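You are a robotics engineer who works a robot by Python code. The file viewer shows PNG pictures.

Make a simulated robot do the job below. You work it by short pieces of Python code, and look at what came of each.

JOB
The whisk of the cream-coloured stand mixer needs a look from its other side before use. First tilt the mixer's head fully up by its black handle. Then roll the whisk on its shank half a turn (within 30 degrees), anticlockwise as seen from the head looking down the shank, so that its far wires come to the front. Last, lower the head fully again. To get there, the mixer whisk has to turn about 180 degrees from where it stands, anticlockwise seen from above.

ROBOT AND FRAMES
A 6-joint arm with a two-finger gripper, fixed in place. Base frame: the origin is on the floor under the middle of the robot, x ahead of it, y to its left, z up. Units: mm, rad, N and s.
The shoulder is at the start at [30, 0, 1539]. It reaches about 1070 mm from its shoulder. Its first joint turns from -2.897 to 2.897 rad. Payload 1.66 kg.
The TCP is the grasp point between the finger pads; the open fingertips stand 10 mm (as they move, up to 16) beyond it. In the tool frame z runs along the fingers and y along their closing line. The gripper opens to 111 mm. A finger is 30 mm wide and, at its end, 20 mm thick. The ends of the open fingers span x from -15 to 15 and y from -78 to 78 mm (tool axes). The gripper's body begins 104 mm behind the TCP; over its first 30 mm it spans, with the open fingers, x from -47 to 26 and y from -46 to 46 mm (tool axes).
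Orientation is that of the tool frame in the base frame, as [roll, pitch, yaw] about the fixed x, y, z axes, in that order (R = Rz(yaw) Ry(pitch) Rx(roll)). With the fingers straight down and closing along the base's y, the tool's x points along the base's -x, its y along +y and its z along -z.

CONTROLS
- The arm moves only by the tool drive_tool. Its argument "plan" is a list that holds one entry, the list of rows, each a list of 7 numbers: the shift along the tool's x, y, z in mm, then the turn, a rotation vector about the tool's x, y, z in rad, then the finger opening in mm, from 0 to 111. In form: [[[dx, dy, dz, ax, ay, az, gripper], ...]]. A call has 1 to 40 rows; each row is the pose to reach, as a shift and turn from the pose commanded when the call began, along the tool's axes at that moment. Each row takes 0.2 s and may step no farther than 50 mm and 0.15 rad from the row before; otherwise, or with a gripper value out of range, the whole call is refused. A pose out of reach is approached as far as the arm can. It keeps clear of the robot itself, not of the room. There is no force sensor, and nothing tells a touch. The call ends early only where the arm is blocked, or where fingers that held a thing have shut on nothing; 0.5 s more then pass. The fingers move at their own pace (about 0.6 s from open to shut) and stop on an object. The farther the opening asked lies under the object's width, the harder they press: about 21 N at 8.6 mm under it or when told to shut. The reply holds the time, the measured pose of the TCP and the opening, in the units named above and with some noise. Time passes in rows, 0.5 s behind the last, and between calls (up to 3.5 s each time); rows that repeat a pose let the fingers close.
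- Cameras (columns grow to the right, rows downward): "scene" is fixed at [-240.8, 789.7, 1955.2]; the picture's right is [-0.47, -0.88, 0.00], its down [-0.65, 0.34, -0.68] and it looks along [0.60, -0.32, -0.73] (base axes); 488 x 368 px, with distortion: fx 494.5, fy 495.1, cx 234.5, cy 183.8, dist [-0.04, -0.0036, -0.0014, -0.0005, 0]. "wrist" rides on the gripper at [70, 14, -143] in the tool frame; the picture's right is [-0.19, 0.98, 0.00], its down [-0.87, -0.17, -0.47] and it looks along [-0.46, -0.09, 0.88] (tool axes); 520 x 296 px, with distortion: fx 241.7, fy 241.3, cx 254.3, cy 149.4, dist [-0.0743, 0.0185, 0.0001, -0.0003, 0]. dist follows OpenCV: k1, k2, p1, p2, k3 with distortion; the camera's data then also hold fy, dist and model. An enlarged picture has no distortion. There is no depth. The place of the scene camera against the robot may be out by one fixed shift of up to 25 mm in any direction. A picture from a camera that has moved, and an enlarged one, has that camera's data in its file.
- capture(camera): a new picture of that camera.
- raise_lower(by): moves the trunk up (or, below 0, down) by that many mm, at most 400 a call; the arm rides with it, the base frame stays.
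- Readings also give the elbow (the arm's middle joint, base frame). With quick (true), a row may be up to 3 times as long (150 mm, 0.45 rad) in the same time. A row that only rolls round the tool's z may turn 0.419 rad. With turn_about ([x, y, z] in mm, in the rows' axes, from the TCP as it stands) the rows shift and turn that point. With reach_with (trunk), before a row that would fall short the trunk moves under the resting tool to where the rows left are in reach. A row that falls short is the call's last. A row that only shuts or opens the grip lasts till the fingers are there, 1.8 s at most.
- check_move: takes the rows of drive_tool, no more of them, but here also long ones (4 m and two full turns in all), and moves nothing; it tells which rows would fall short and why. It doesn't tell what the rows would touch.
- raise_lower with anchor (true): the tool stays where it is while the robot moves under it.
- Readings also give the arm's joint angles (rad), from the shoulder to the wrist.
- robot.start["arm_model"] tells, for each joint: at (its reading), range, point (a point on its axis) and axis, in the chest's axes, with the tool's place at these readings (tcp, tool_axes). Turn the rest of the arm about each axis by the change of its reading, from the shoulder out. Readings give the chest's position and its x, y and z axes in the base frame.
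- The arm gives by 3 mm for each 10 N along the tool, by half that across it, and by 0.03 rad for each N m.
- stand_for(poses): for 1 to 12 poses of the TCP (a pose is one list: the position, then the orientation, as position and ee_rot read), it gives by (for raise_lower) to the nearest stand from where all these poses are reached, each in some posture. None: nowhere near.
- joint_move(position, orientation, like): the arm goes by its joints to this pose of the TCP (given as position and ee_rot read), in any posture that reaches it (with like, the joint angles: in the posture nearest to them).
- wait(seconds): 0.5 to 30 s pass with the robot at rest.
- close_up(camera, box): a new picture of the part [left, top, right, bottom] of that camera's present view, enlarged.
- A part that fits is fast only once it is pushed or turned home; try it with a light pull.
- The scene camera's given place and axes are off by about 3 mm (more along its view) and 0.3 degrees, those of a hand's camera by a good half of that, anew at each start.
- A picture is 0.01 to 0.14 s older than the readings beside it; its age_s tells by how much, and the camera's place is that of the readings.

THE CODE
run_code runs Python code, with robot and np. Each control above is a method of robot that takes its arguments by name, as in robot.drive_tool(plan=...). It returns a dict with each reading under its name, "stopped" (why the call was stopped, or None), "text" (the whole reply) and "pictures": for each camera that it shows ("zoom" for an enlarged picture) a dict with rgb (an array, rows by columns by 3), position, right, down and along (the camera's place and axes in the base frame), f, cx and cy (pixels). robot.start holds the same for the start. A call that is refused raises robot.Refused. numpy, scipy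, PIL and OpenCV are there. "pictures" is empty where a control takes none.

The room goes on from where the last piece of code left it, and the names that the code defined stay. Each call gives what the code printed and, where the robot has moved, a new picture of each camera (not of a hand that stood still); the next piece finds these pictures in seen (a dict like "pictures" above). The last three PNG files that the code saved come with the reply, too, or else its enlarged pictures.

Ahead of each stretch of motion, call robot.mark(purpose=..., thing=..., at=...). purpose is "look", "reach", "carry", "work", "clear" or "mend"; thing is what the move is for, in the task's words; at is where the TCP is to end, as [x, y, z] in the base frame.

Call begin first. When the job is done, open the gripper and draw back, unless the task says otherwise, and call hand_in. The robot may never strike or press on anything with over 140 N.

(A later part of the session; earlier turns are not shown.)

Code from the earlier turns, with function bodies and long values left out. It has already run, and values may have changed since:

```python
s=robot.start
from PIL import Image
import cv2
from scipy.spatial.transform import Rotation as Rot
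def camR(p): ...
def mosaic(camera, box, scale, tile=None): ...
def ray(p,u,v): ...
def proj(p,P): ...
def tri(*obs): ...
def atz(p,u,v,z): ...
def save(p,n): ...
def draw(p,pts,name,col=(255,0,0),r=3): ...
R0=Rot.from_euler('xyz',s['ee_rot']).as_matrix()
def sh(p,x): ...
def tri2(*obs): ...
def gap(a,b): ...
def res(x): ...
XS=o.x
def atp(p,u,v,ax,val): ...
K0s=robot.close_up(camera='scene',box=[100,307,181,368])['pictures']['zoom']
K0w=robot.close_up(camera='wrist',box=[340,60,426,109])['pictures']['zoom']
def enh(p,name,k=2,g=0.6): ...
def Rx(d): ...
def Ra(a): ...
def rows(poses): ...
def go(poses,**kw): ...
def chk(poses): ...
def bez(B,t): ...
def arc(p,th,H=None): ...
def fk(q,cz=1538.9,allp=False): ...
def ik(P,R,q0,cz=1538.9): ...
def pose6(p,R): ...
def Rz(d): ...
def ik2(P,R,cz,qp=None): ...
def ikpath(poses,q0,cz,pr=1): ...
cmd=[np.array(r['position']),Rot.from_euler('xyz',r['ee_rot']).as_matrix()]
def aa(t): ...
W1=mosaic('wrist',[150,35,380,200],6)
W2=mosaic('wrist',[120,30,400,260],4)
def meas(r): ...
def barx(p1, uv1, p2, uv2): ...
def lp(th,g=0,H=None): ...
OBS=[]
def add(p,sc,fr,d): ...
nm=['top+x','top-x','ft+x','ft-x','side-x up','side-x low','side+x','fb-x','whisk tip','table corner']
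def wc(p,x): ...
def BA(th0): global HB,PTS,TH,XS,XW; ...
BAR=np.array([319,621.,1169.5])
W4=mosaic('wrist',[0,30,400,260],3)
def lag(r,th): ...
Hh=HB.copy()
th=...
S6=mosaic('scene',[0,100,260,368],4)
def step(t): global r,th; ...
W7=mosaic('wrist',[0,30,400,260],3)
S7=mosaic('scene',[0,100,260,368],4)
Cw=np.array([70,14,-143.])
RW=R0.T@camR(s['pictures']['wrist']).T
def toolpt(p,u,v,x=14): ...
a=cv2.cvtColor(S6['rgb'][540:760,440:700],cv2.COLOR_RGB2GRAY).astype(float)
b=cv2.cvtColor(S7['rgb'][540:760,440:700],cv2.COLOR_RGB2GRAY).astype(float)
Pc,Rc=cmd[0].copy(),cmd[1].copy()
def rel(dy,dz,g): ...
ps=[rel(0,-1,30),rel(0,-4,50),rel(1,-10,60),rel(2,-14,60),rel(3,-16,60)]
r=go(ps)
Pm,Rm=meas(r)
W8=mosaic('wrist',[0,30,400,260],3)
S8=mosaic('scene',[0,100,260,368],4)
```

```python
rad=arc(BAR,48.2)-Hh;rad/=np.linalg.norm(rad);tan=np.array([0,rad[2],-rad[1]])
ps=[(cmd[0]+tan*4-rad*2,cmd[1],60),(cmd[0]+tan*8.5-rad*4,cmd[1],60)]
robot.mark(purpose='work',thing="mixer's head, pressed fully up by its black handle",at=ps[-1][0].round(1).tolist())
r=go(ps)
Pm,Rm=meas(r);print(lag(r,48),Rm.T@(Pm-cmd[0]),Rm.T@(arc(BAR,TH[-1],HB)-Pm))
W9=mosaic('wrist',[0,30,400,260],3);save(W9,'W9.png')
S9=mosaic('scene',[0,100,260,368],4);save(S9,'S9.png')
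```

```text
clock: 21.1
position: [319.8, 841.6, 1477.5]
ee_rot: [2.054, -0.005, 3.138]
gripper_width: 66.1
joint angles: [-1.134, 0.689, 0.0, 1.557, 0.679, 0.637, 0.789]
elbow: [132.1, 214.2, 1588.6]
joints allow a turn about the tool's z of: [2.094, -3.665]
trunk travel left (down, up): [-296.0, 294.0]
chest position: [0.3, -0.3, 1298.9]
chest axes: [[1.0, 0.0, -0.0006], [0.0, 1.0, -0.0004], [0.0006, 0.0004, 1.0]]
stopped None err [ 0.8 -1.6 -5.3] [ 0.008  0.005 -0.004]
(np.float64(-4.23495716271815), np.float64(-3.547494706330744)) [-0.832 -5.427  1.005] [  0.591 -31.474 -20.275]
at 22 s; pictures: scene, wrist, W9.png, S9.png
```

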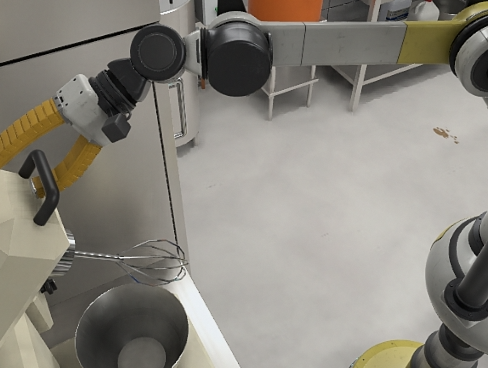

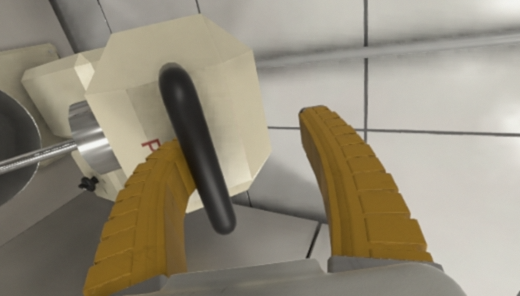

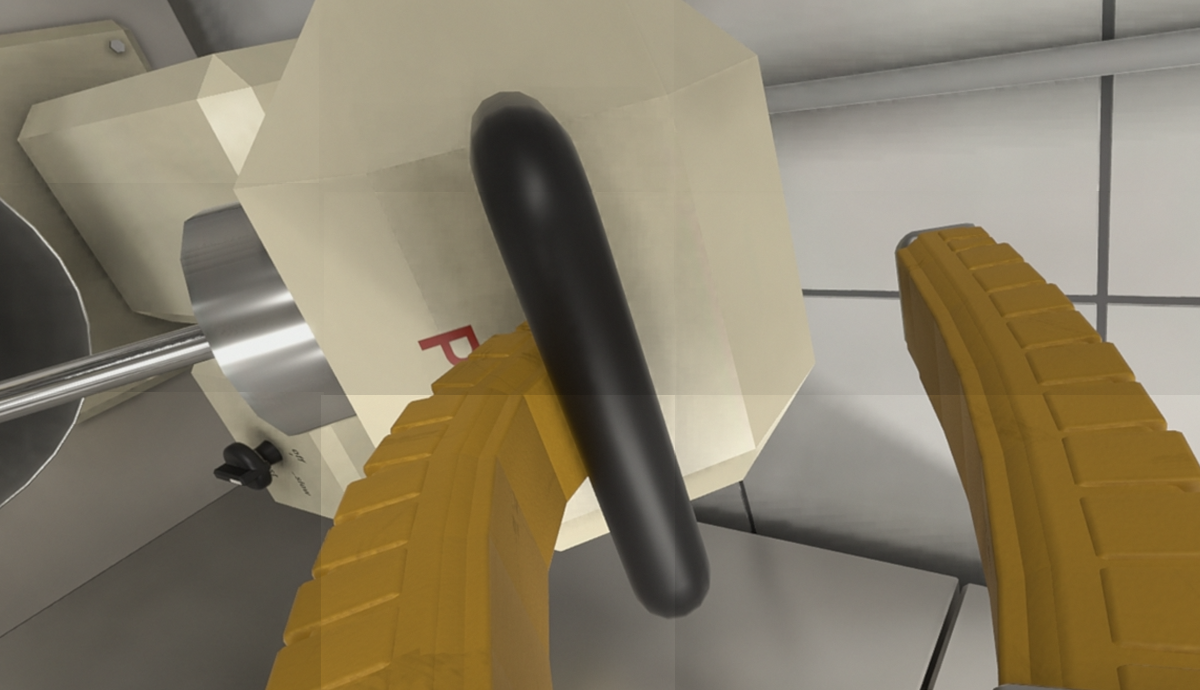

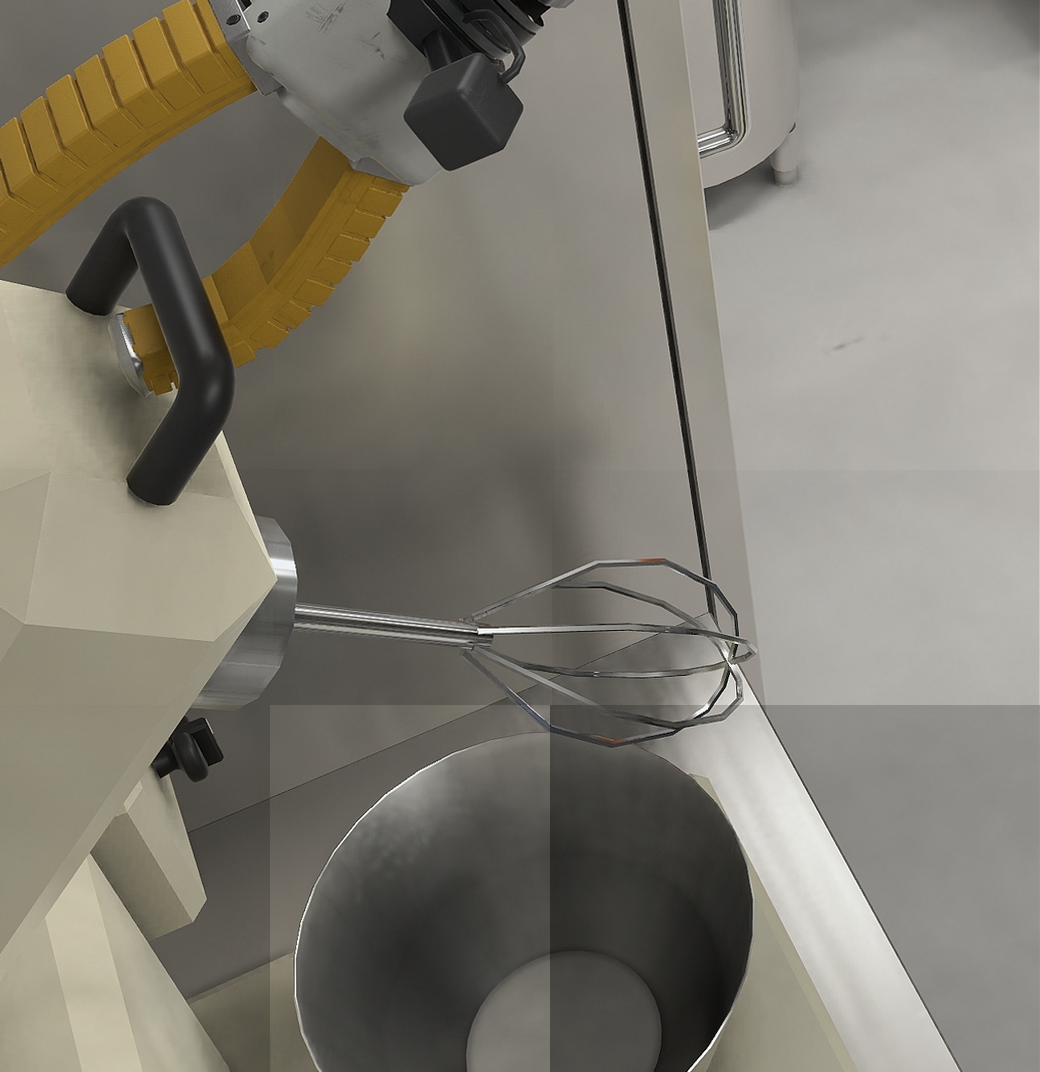

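```python
THUP=TH[-1];Hh=HB.copy()
for k in nm: print(k,PTS[k].round(1))
K1s=robot.close_up(camera='scene',box=[112,232,193,293])['pictures']['zoom'];enh(K1s,'K1s.png',2,0.7)
def cs(p): return sh(p,XS)
def cw(p): return wc(p,XW)
for k,a,b in [('tip',(500,618),(368,292)),('w2 shoulder',(285,565),(640,277)),('w2 root',(347,287),(645,400)),('w2 wide',(298,688),(585,238)),('w3 root',(392,287),(615,392)),('w3 wide',(542,708),(455,187)),('w5 sh',(562,228),(390,455)),('w5 wide',(605,305),(315,432)),('w5 low',(600,400),(298,385))]:
    print(k,tri((cs(K0s),a[0]/2,a[1]/2),(cw(K0w),b[0]/2,b[1]/2)))
```

```text
top+x [ 370.8  700.5 1241.3]
top-x [ 271.6  701.3 1239.7]
ft+x [ 371.2  666.3 1205.5]
ft-x [ 271.9  667.1 1204.9]
side-x up [ 236.7  701.5 1205. ]
side-x low [ 236.8  701.4 1138.8]
side+x [ 406.6  701.1 1205.5]
fb-x [ 272.   666.6 1139.2]
whisk tip [324.4 767.1 797.5]
table corner [590.  558.4 763.2]
tip (array([321.3, 765.8, 804.4]), [0.1, 0.1])
w2 shoulder (array([300.9, 800.1, 904.9]), [0.4, 0.4])
w2 root (array([316.6, 773.2, 962.6]), [0.2, 0.2])
w2 wide (array([299.6, 806.1, 860.5]), [0.0, 0.0])
w3 root (array([313.6, 765.9, 960.7]), [0.0, 0.0])
w3 wide (array([276.4, 766.9, 857.5]), [0.9, 0.9])
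w5 sh (array([341.5, 730.9, 903.1]), [0.3, 0.3])
w5 wide (array([345.5, 726.5, 859.9]), [0.5, 0.5])
w5 low (array([339.8, 732.7, 832.7]), [0.8, 0.8])
at 24 s; pictures: K1s.png
```

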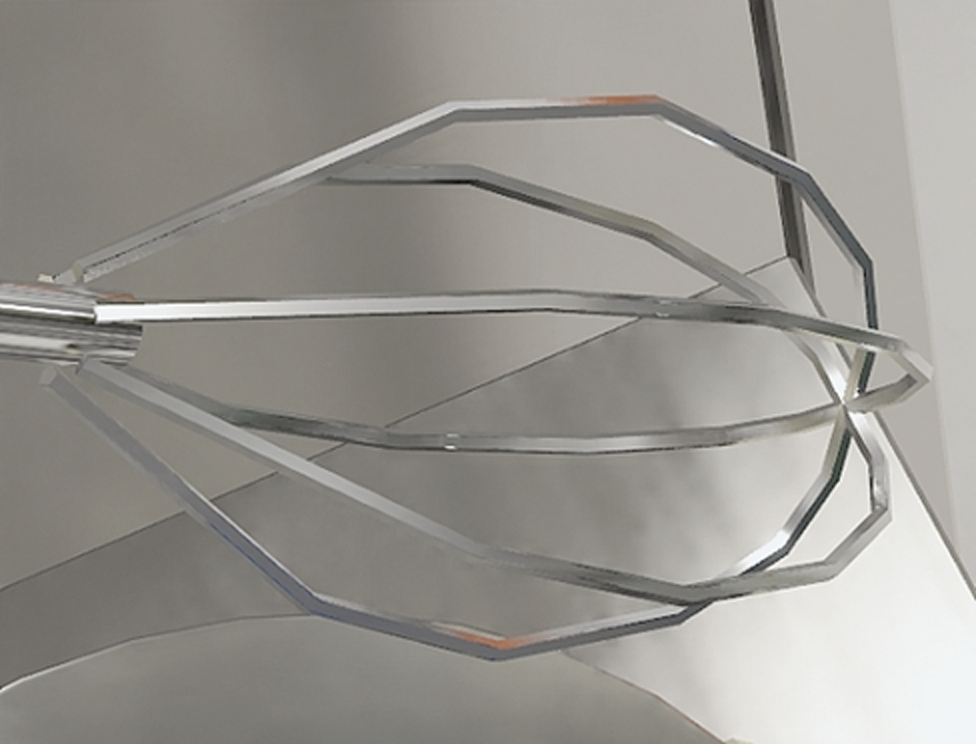

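```python
for p,sc,fr,k,u,v in OBS:
    c=cs(p) if sc else cw(p);X=arc(PTS[k],np.r_[0,TH][fr],HB)
    e=(proj(c,X)[0]-[u,v])*np.linalg.norm(X-c['position'])/p['f']
    if np.linalg.norm(e)>1.2: print(sc,fr,k,e.round(1))
PROF=np.array([[8.5,962],[40,904],[46,859.5],[38.5,831],[22,811],[0,803]])
WC=np.array([321.5,766.])
def wires(phi,th,c=WC,prof=None,dz=0):
    prof=PROF if prof is None else prof
    return [arc(np.c_[c[0]+prof[:,0]*np.cos(np.radians(phi+60*i)),c[1]+prof[:,0]*np.sin(np.radians(phi+60*i)),prof[:,1]+dz],th) for i in range(6)]
COL=[(255,0,0),(255,160,0),(0,200,0),(0,200,255),(0,0,255),(255,0,255)]
def over(p,ws,name,k=2):
    im=cv2.resize(p['rgb'],None,fx=k,fy=k,interpolation=cv2.INTER_CUBIC)
    for w,c in zip(ws,COL):
        uv=((proj(p,w)+.5)*k-.5).round().astype(np.int32);cv2.polylines(im,[uv],False,c,1,cv2.LINE_AA)
        for q in uv: cv2.circle(im,tuple(map(int,q)),3,c,-1)
    Image.fromarray(im).save(name)
over(cs(K1s),wires(0,THUP),'o1.png');over(cs(K0s),wires(0,0),'o0.png');over(cw(W1),wires(0,0),'o2.png',1)
AW=180-THUP;UW=Ra(AW)[:,2];GW=arc([*WC,862],THUP);print(GW,UW)
for cz in (1019,1039,1059):
    print(cz,[ik2(GW-UW*d,Ra(AW)@Rz(-90),cz).round(2) for d in (0,90)])
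```

```text
1 0 top+x [ 1.1 -1. ]
0 0 top+x [-0.9  0.9]
0 0 whisk tip [ 0.9 -1.9]
0 0 whisk tip [0.  1.5]
1 1 top+x [-1.2  2.6]
[ 321.5    676.59  1145.936] [0.    0.745 0.667]
1019 [array([-1.04,  0.84,  0.  ,  2.56,  2.62,  0.87, -2.42]), array([-0.97,  0.92,  0.  ,  2.8 ,  2.58,  0.91, -2.34])]
1039 [array([-1.04,  0.89,  0.  ,  2.59,  2.62,  0.87, -2.42]), array([-0.97,  0.98,  0.  ,  2.84,  2.58,  0.91, -2.34])]
1059 [array([-1.04,  0.94,  0.  ,  2.63,  2.62,  0.87, -2.42]), array([-0.97,  1.03,  0.  ,  2.87,  2.58,  0.91, -2.34])]
at 24 s; pictures: o1.png, o0.png, o2.png
```

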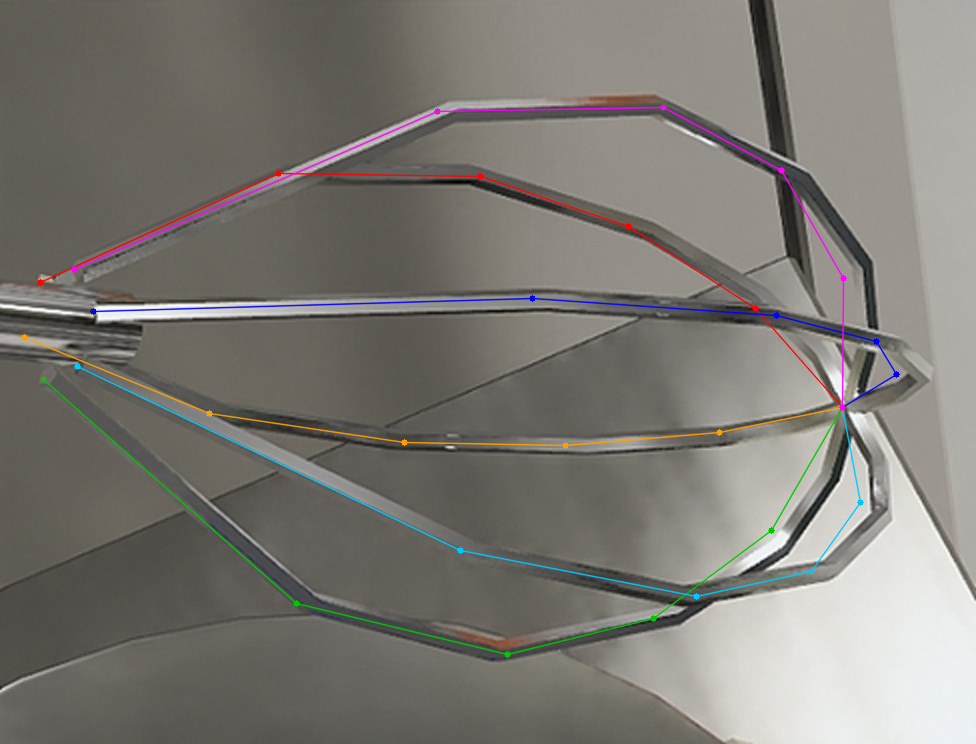

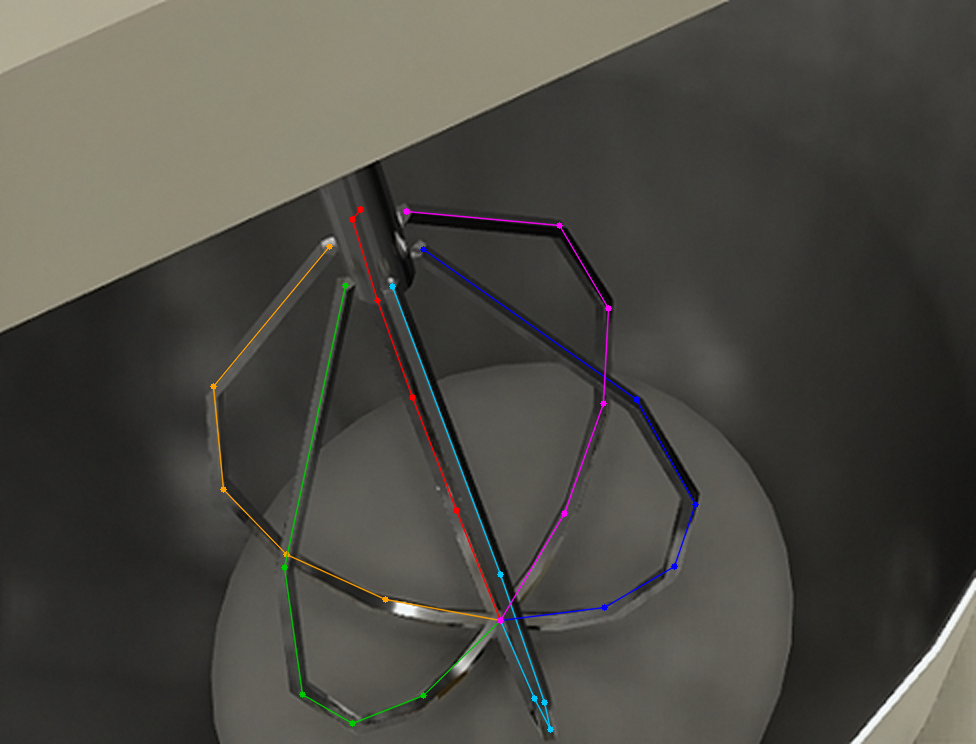

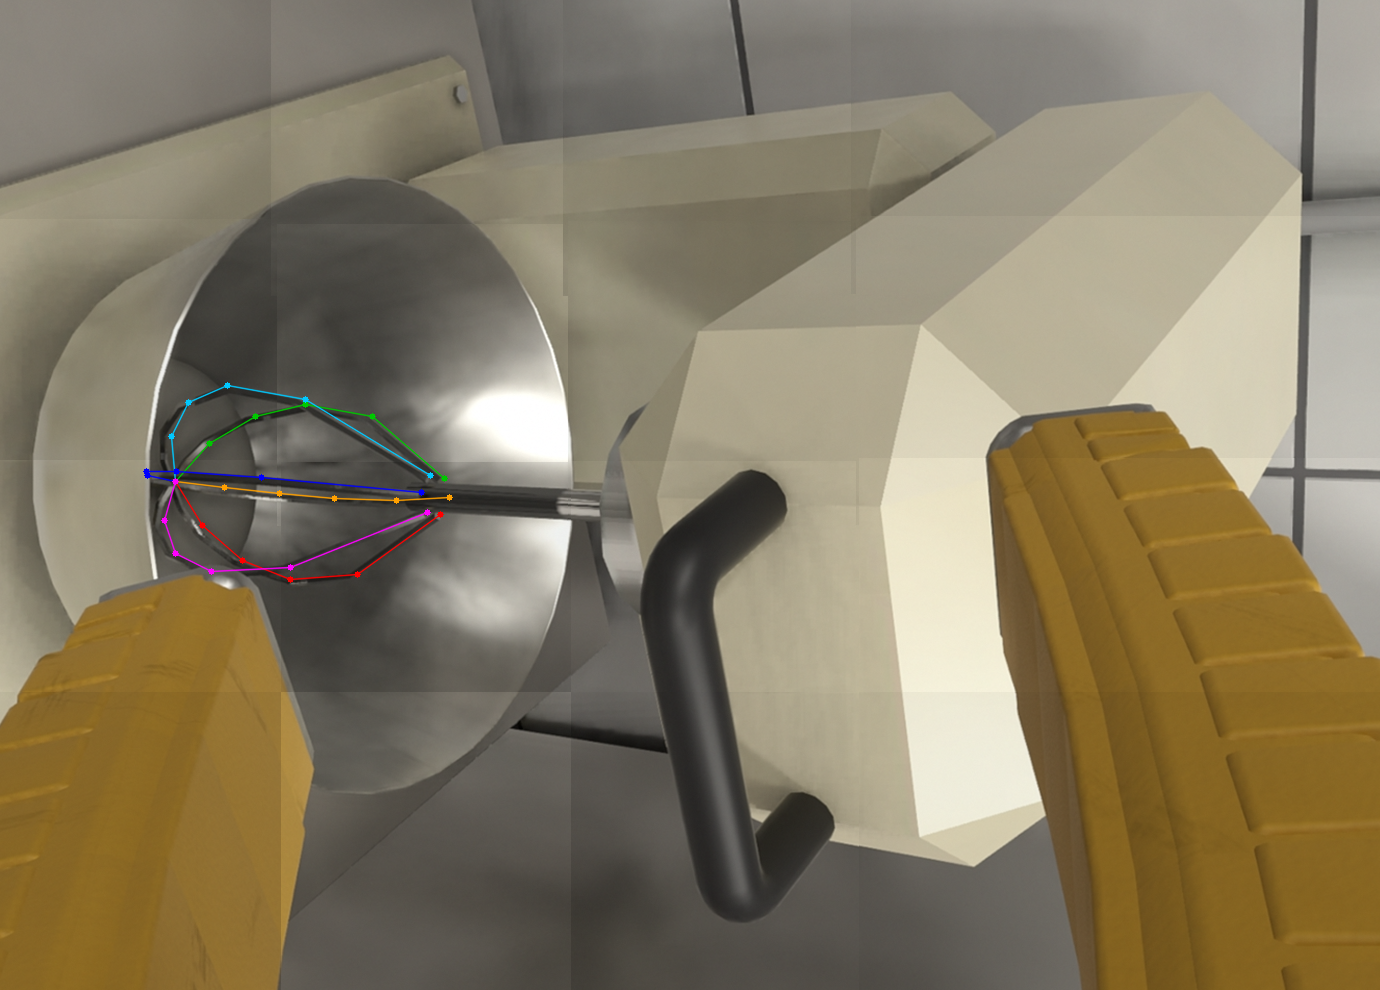

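```python
PROF=np.array([[8.5,961],[40,902],[46,860.5],[38.5,827],[24,807],[0,803]])
Pc,Rc=cmd[0].copy(),cmd[1].copy();ac=75-0.25*52.5
out=[rel(-9,-5,60),rel(-17,-14,60),rel(-23,-32,66),rel(-27,-58,80)]
DROP=270
P1=GW-UW*90+[0,0,DROP]
Bz=np.array([out[-1][0],out[-1][0]+[0,-75,18],P1+[0,0,70],P1])
n=14
def sm(t): t=min(max(t,0),1);return t*t*(3-2*t)
def trap(t,e=0.2):
    t=min(max(t,0),1);v=1/(1-e)
    return v*t*t/(2*e) if t<e else (1-v*(1-t)**2/(2*e) if t>1-e else v*(t-e/2))
n=17
tr=[(bez(Bz,t),Ra(ac+(AW-ac)*trap(t,.15))@Rz(-90*trap(t,.15)),min(111,80+100*t)) for t in np.arange(1,n+1)/n]
def steps(ps):
    q=[(cmd[0],cmd[1],0)]+ps
    return max(np.linalg.norm(a[0]-b[0]) for a,b in zip(q,q[1:])),max(Rot.from_matrix(a[1].T@b[1]).magnitude() for a,b in zip(q,q[1:]))
print(steps(out+tr));ikpath(out+tr,r['joint angles'],1299,3)
c=robot.check_move(plan=[rows(out+tr)])['text'];print(c)
print(robot.stand_for(poses=[pose6(GW-UW*d,Ra(AW)@Rz(k)) for d in(0,90) for k in(-90,0,90)])['text'])
if 'every row' in c:
    robot.mark(purpose='clear',thing="mixer head's black handle",at=out[-1][0].round(1).tolist())
    r=go(out)
    z=robot.close_up(camera='scene',box=[112,232,193,293])['pictures']['zoom']
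    cc=np.corrcoef(z['rgb'].ravel(),K1s['rgb'].ravel())[0,1];print('same as before',cc)
    if cc>0.97 and not r['stopped']:
        robot.mark(purpose='reach',thing="whisk",at=GW.round(1).tolist())
        r=go(tr)
z=robot.close_up(camera='scene',box=[112,232,193,293])['pictures']['zoom'];over(cs(z),wires(0,THUP),'o1.png')
```

```text
(np.float64(26.305892875931885), 0.13765428446236766)
1 [ 319.  835. 1477.] [-1.13  0.67  0.    1.56  0.67  0.65  0.79] []
4 [ 319.  779. 1486.] [-1.1   0.52  0.    1.63  0.71  0.67  0.74] []
7 [ 319.  738. 1487.] [-1.05  0.39  0.    1.78  0.94  0.61  0.35] []
10 [ 320.  698. 1474.] [-1.    0.34  0.    2.04  1.4   0.58 -0.37] []
13 [ 320.  661. 1449.] [-0.96  0.41  0.    2.31  1.85  0.63 -1.07] []
16 [ 321.  631. 1417.] [-0.95  0.6   0.    2.58  2.22  0.73 -1.68] []
19 [ 321.  613. 1381.] [-0.96  0.84  0.    2.76  2.51  0.87 -2.21] []
21 [ 322.  610. 1356.] [-0.97  0.95  0.    2.82  2.58  0.91 -2.34] []
every row is in reach
by: None
clock: 28.1
position: [320.5, 779.8, 1483.0]
ee_rot: [2.064, -0.003, -3.141]
gripper_width: 79.9
joint angles: [-1.093, 0.517, 0.0, 1.637, 0.709, 0.674, 0.742]
elbow: [116.2, 164.5, 1624.5]
joints allow a turn about the tool's z of: [2.269, -3.665]
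trunk travel left (down, up): [-296.0, 294.0]
chest position: [0.5, 0.8, 1300.2]
chest axes: [[1.0, 0.0, -0.0001], [0.0, 1.0, -0.0004], [0.0001, 0.0004, 1.0]]
stopped None err [ 1.5  0.4 -3.3] [-0.002  0.003  0.001]
same as before 0.9994924418254261
clock: 32.0
position: [321.5, 609.1, 1354.6]
ee_rot: [0.005, 0.843, 1.574]
gripper_width: 109.8
joint angles: [-0.969, 0.955, 0.0, 2.826, 2.58, 0.908, -2.339]
elbow: [205.1, 252.3, 1515.6]
joints allow a turn about the tool's z of: [5.236, -0.524]
trunk travel left (down, up): [-296.0, 294.0]
chest position: [-0.8, -0.5, 1298.8]
chest axes: [[1.0, 0.0, 0.0002], [0.0, 1.0, 0.0002], [-0.0002, -0.0002, 1.0]]
stopped None err [ 0.  -0.4 -1.3] [-0.002  0.003 -0.001]
at 32 s; pictures: scene, wrist, o1.png
```

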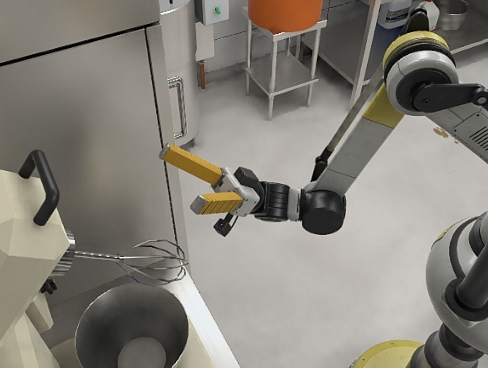

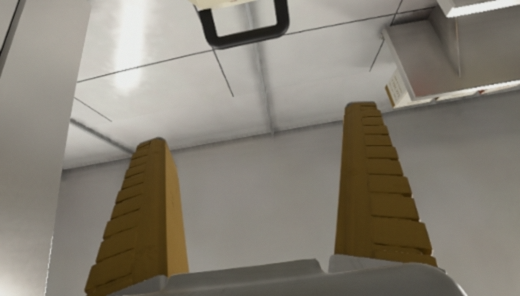

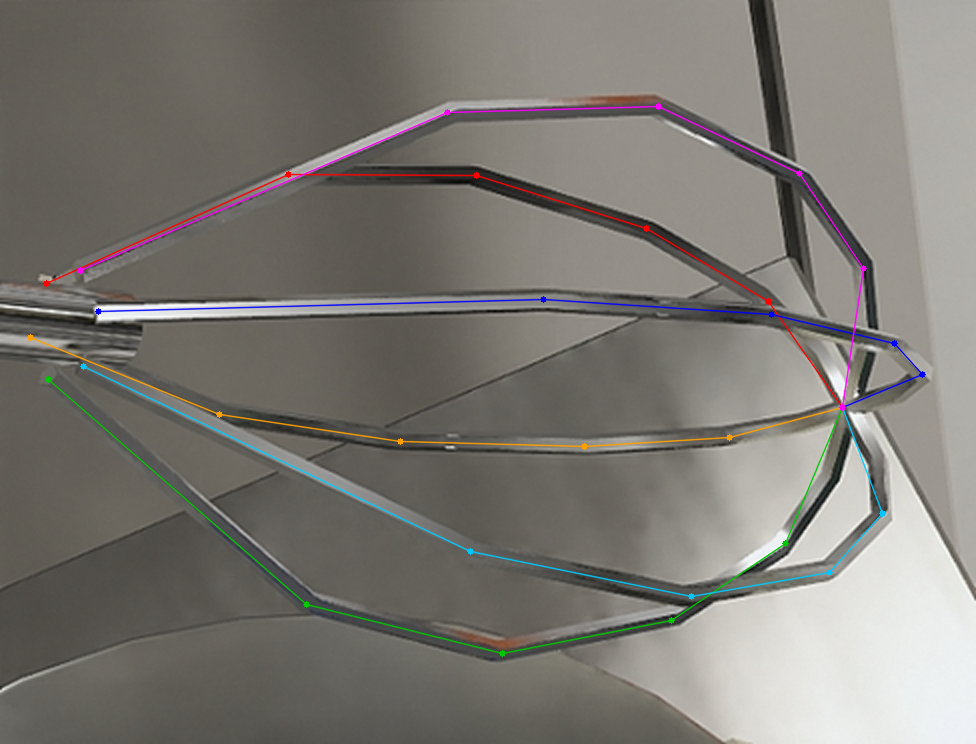

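```python
robot.mark(purpose='reach',thing="whisk",at=GW.round(1).tolist())
r=robot.raise_lower(by=-DROP);print(r['text'])
cmd[0]=cmd[0]-[0,0,DROP];Pm,Rm=meas(r);print(Pm-cmd[0])
W10=mosaic('wrist',[110,20,400,220],4);over(cw(W10),wires(0,THUP),'W10.png',1)
S10=mosaic('scene',[90,200,290,350],5);over(cs(S10),wires(0,THUP),'S10.png',1)
```

```text
clock: 35.5
position: [321.9, 609.4, 1084.8]
ee_rot: [0.006, 0.843, 1.579]
gripper_width: 109.8
joint angles: [-0.967, 0.951, 0.0, 2.822, 2.578, 0.908, -2.335]
elbow: [201.2, 249.5, 1245.7]
trunk travel left (down, up): [-26.0, 564.0]
chest position: [-0.7, -0.5, 1029.8]
chest axes: [[1.0, 0.0, 0.0], [0.0, 1.0, -0.0001], [0.0, 0.0001, 1.0]]
[ 0.4   -0.126 -1.116]
at 36 s; pictures: scene, wrist, W10.png, S10.png
```

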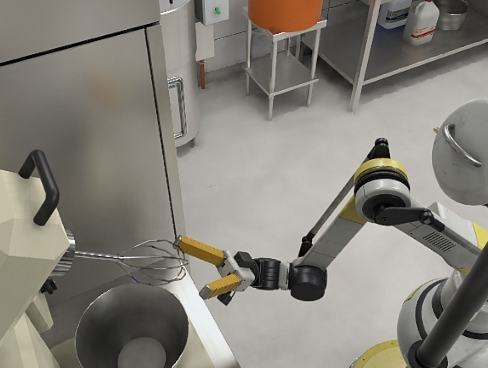

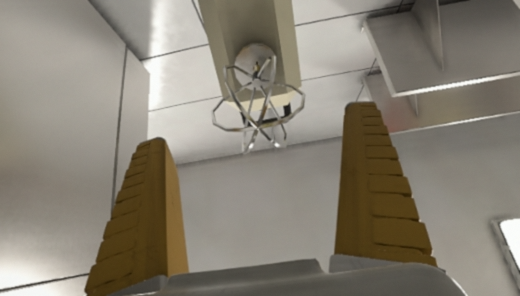

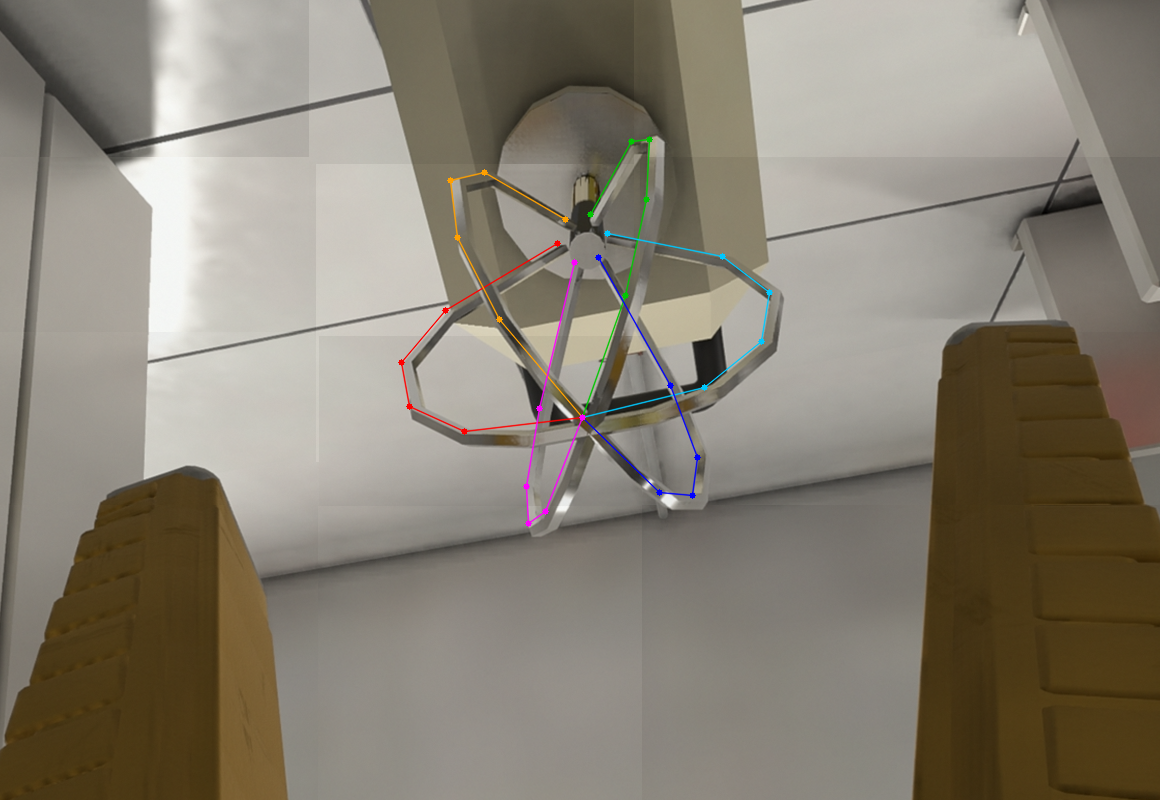

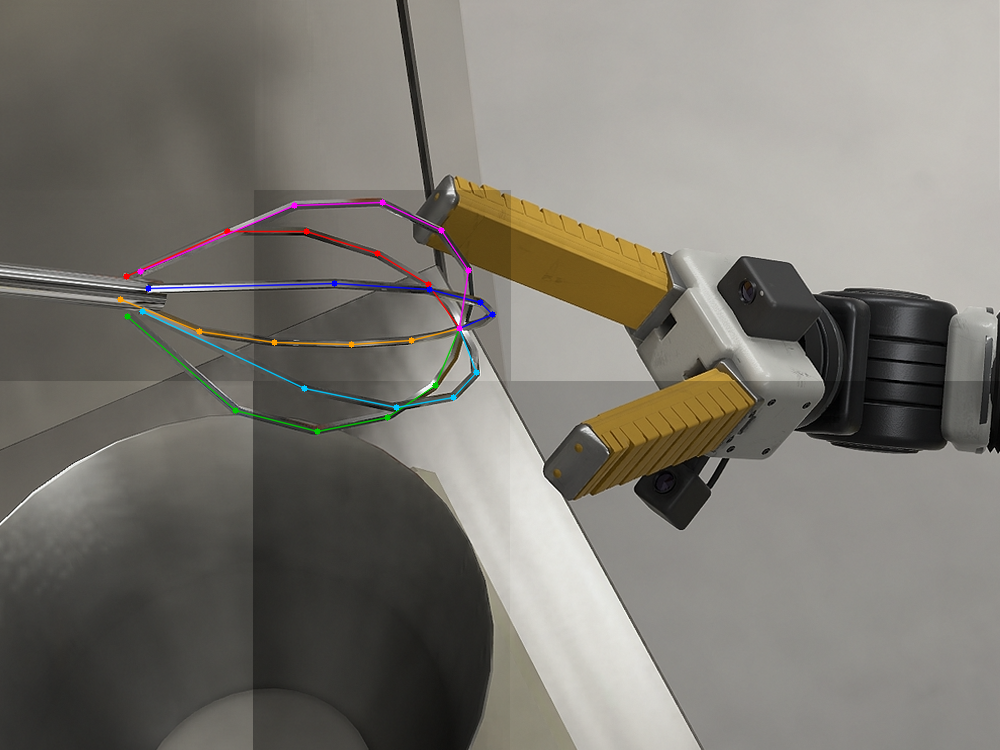

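```python
ws=wires(0,THUP);ds=[]
for (i,j),a,b in [((0,5),(590,425),(843,406)),((0,2),(408,367),(473,174)),((3,2),(777,297),(690,594)),((1,2),(458,184),(395,438)),((2,2),(657,141),(500,652)),((5,2),(535,490),(657,106)),((5,3),(535,531),(802,178))]:
    X,e=tri((cw(W10),*a),(cs(K1s),b[0]/2-.25,b[1]/2-.25));ds.append(X-ws[i][j]);print(X,e,ds[-1].round(1))
dW=np.mean(ds,0);print(dW,cmd[1].T@dW)
GW2=GW+dW+[0,0,1.]
Rg=Ra(AW)@Rz(-90)
ps=[(GW2-UW*d-(GW2-GW)*k,Rg,111) for d,k in ((80,.5),(60,0),(36,0),(14,0),(0,0))]
roll=[(GW2,Ra(AW)@Rz(-90+180*trap(t,.2)),84) for t in np.arange(1,15)/14]
print(robot.check_move(plan=[rows(ps+roll)])['text'])
robot.mark(purpose='reach',thing="whisk",at=GW2.round(1).tolist())
r=go(ps)
W11=mosaic('wrist',[90,20,420,280],3.5);over(cw(W11),[w+dW for w in wires(0,THUP)],'W11.png',1)
S11=mosaic('scene',[90,200,290,350],5);over(cs(S11),wires(0,THUP),'S11.png',1)
```

```text
[ 320.3  632.4 1109.1] [0.4, 0.4] [-1.2 -0.2  2.5]
[ 366.5  675.7 1147.4] [0.5, 0.5] [-1.   0.2  2.5]
[ 273.4  676.1 1148.9] [0.1, 0.1] [-2.1  0.6  4. ]
[ 343.4  702.9 1118.2] [0.1, 0.1] [-1.1  0.9  2.9]
[ 297.   702.7 1117.7] [0.4, 0.4] [-1.5  0.7  2.4]
[ 342.5  649.2 1177.8] [0.4, 0.4] [-2.   0.3  3.2]
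[ 339.4  627.4 1148.3] [1.0, 1.0] [-1.4 -0.9  0.9]
[-1.464  0.225  2.625] [-1.806  1.464  1.918]
every row is in reach
clock: 37.0
position: [321.1, 676.4, 1147.5]
ee_rot: [0.006, 0.843, 1.579]
gripper_width: 109.8
joint angles: [-1.037, 0.862, 0.0, 2.574, 2.625, 0.873, -2.41]
elbow: [174.6, 243.8, 1274.3]
joints allow a turn about the tool's z of: [5.411, -0.524]
trunk travel left (down, up): [-26.0, 564.0]
chest position: [-0.7, -0.4, 1030.0]
chest axes: [[1.0, 0.0, 0.0], [0.0, 1.0, -0.0001], [0.0, 0.0001, 1.0]]
stopped None err [ 1.1 -0.4 -2.1] [-0.002  0.004  0.004]
at 37 s; pictures: scene, wrist, W11.png, S11.png
```

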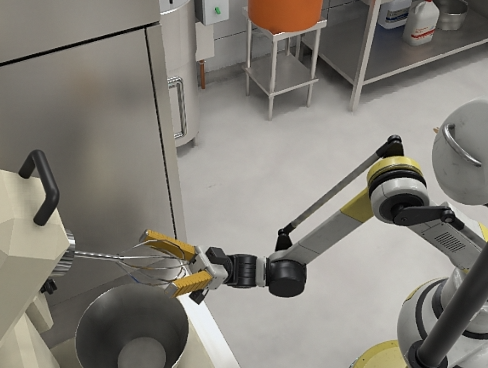

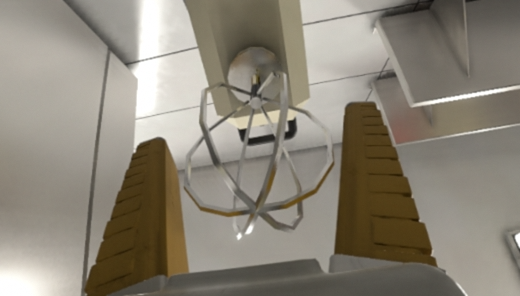

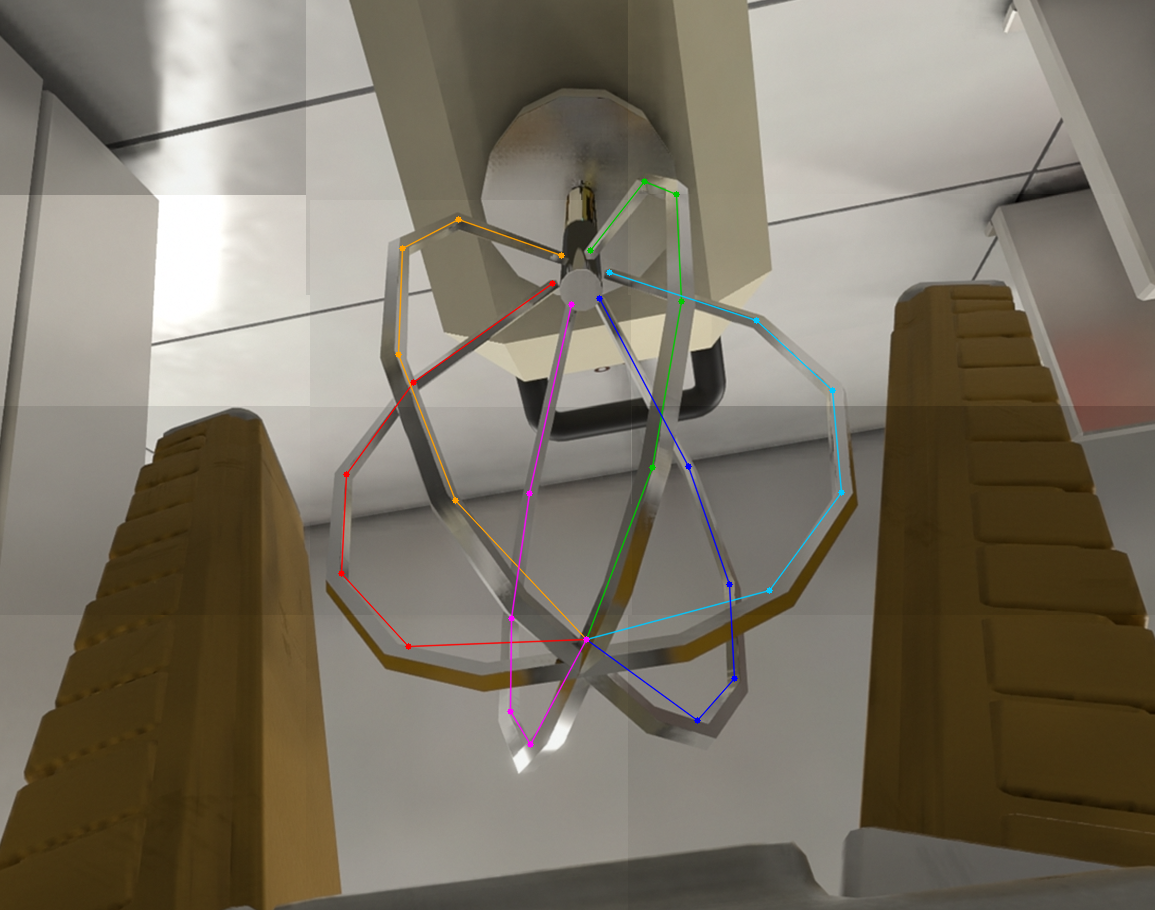

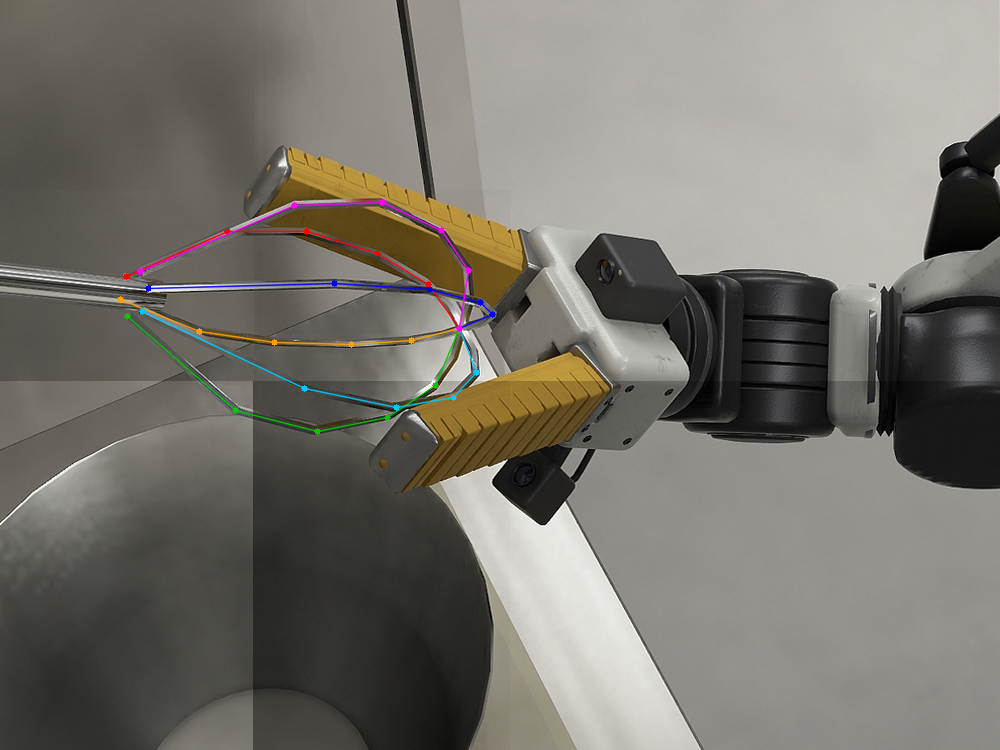

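```python
robot.mark(purpose='reach',thing="whisk",at=GW2.round(1).tolist())
r=go([(GW2,Rg,85)])
W12=mosaic('wrist',[90,20,420,280],3);save(W12,'W12.png')
if r['gripper_width']>89:
    robot.mark(purpose='work',thing="whisk, rolled half a turn anticlockwise on its shank",at=GW2.round(1).tolist())
    r=go([(GW2,Ra(AW)@Rz(-90+k),85) for k in (4,12,22,30)])
W13=mosaic('wrist',[90,20,420,280],3);save(W13,'W13.png')
S13=mosaic('scene',[90,200,290,350],5);over(cs(S13),wires(30,THUP),'S13.png',1)
```

```text
clock: 37.9
position: [320.0, 678.0, 1146.6]
ee_rot: [0.006, 0.843, 1.579]
gripper_width: 88.3
joint angles: [-1.038, 0.864, 0.0, 2.574, 2.625, 0.871, -2.412]
elbow: [174.6, 243.8, 1274.3]
joints allow a turn about the tool's z of: [5.411, -0.524]
trunk travel left (down, up): [-26.0, 564.0]
chest position: [-0.8, -0.2, 1030.0]
chest axes: [[1.0, 0.0, 0.0001], [0.0, 1.0, -0.0003], [-0.0001, 0.0003, 1.0]]
stopped None err [-0.   1.2 -3. ] [-0.002  0.004  0.004]
at 38 s; pictures: scene, wrist, W12.png, W13.png, S13.png
```

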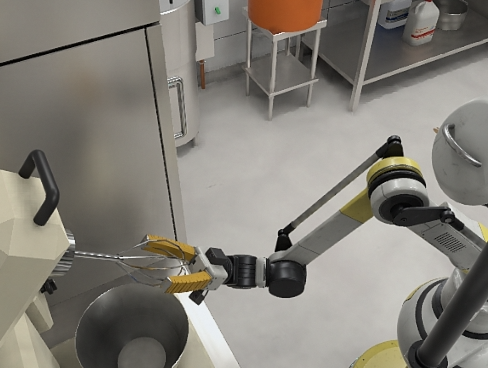

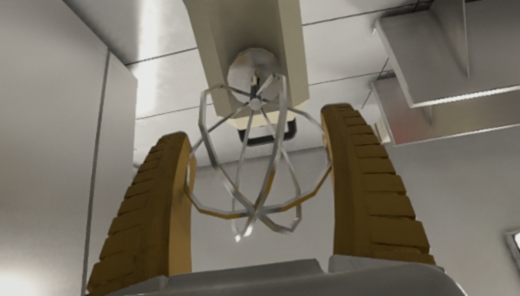

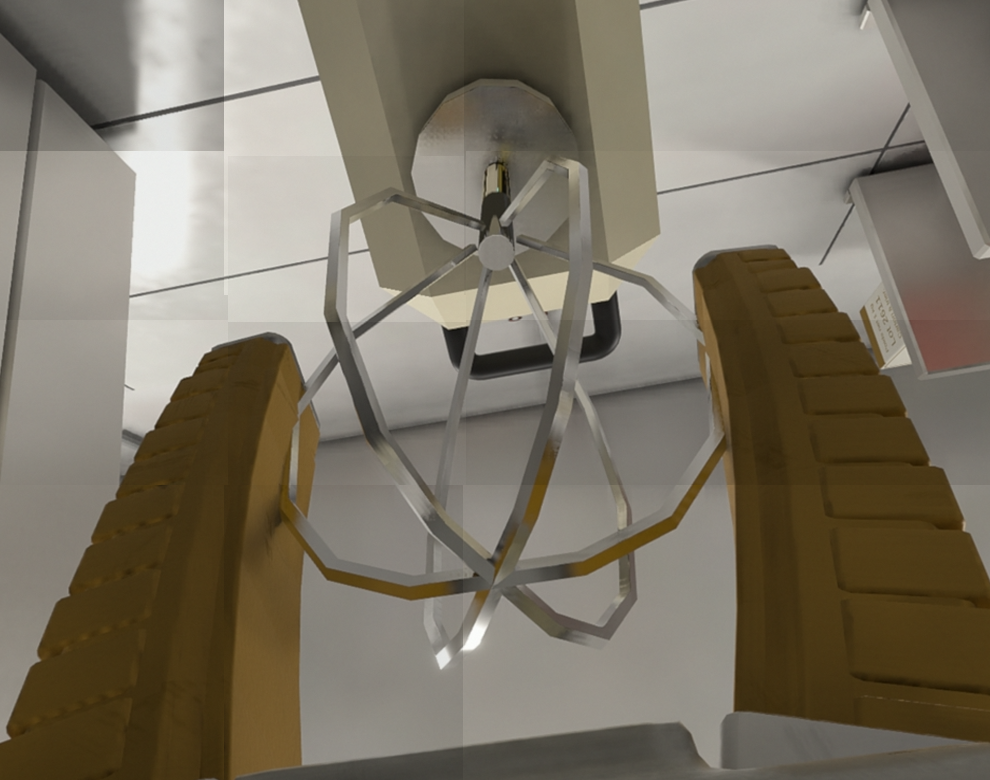

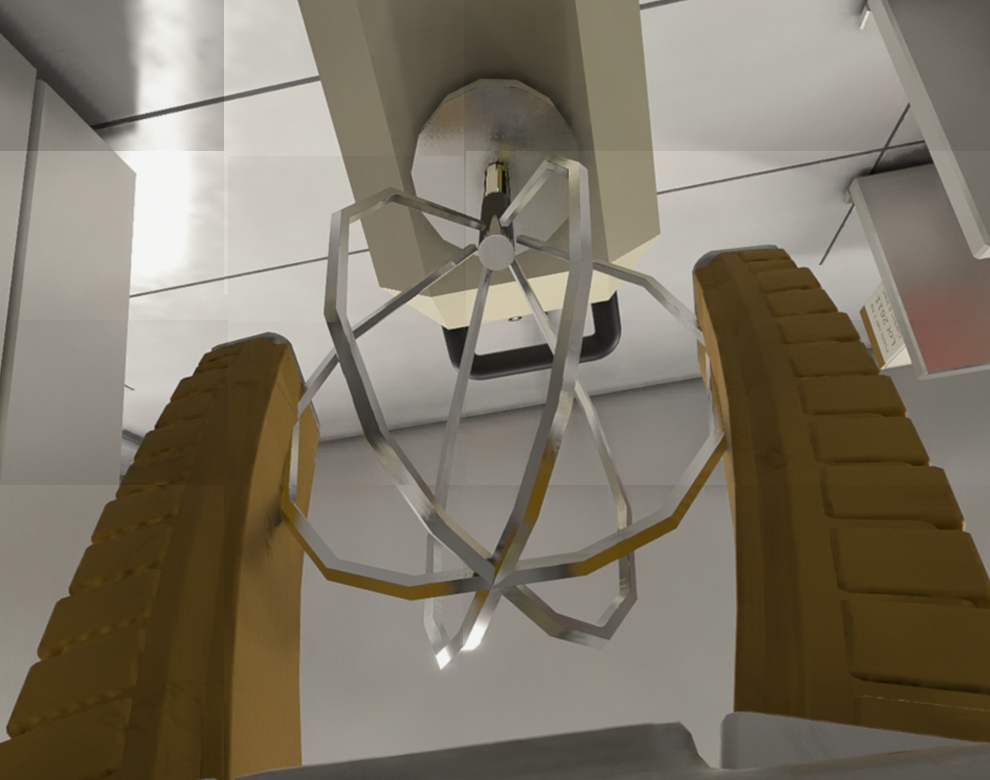

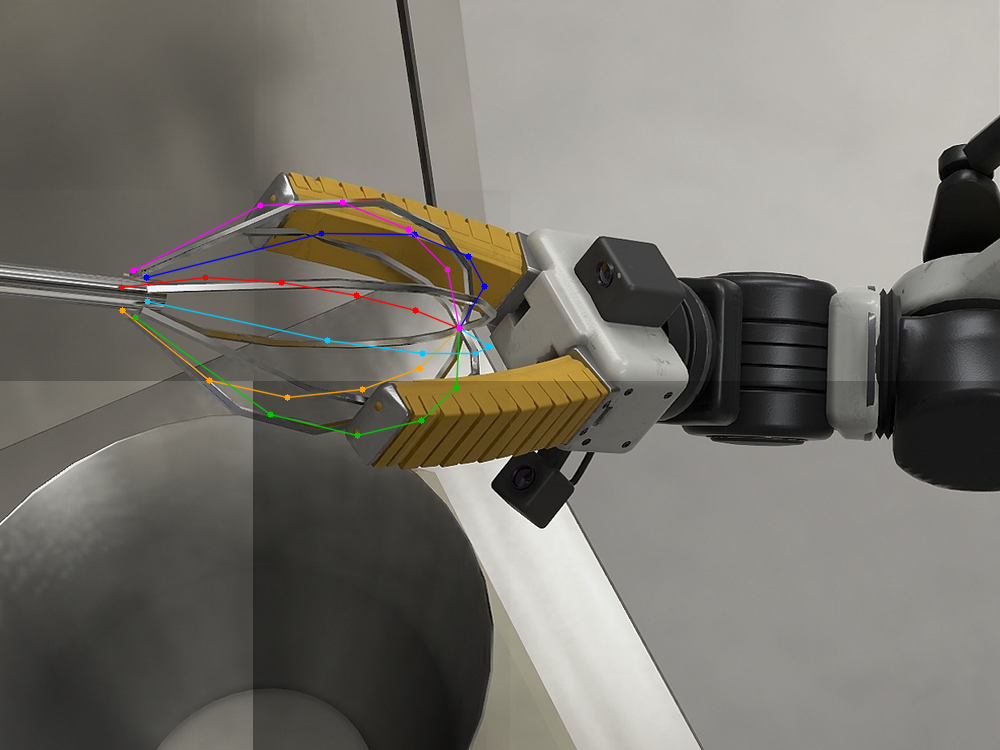

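```python
robot.mark(purpose='work',thing="whisk, rolled half a turn anticlockwise on its shank",at=GW2.round(1).tolist())
r=go([(GW2,Ra(AW)@Rz(-90+k),79) for k in (0,4,12,22,30)])
W13=mosaic('wrist',[90,20,420,280],3);save(W13,'W13.png')
S13=mosaic('scene',[90,200,290,350],5);over(cs(S13),wires(30,THUP),'S13.png',1)
```

```text
clock: 39.6
position: [319.9, 678.5, 1146.8]
ee_rot: [0.506, 0.703, 2.279]
gripper_width: 88.9
joint angles: [-1.037, 0.866, 0.0, 2.573, 2.623, 0.874, -1.897]
elbow: [176.2, 246.3, 1271.1]
joints allow a turn about the tool's z of: [4.887, -1.047]
trunk travel left (down, up): [-26.0, 564.0]
chest position: [-0.7, -0.2, 1030.0]
chest axes: [[1.0, 0.0, 0.0], [0.0, 1.0, -0.0003], [0.0, 0.0003, 1.0]]
stopped None err [-0.1  1.7 -2.8] [ 0.001 -0.003 -0.003]
at 40 s; pictures: scene, wrist, W13.png, S13.png
```

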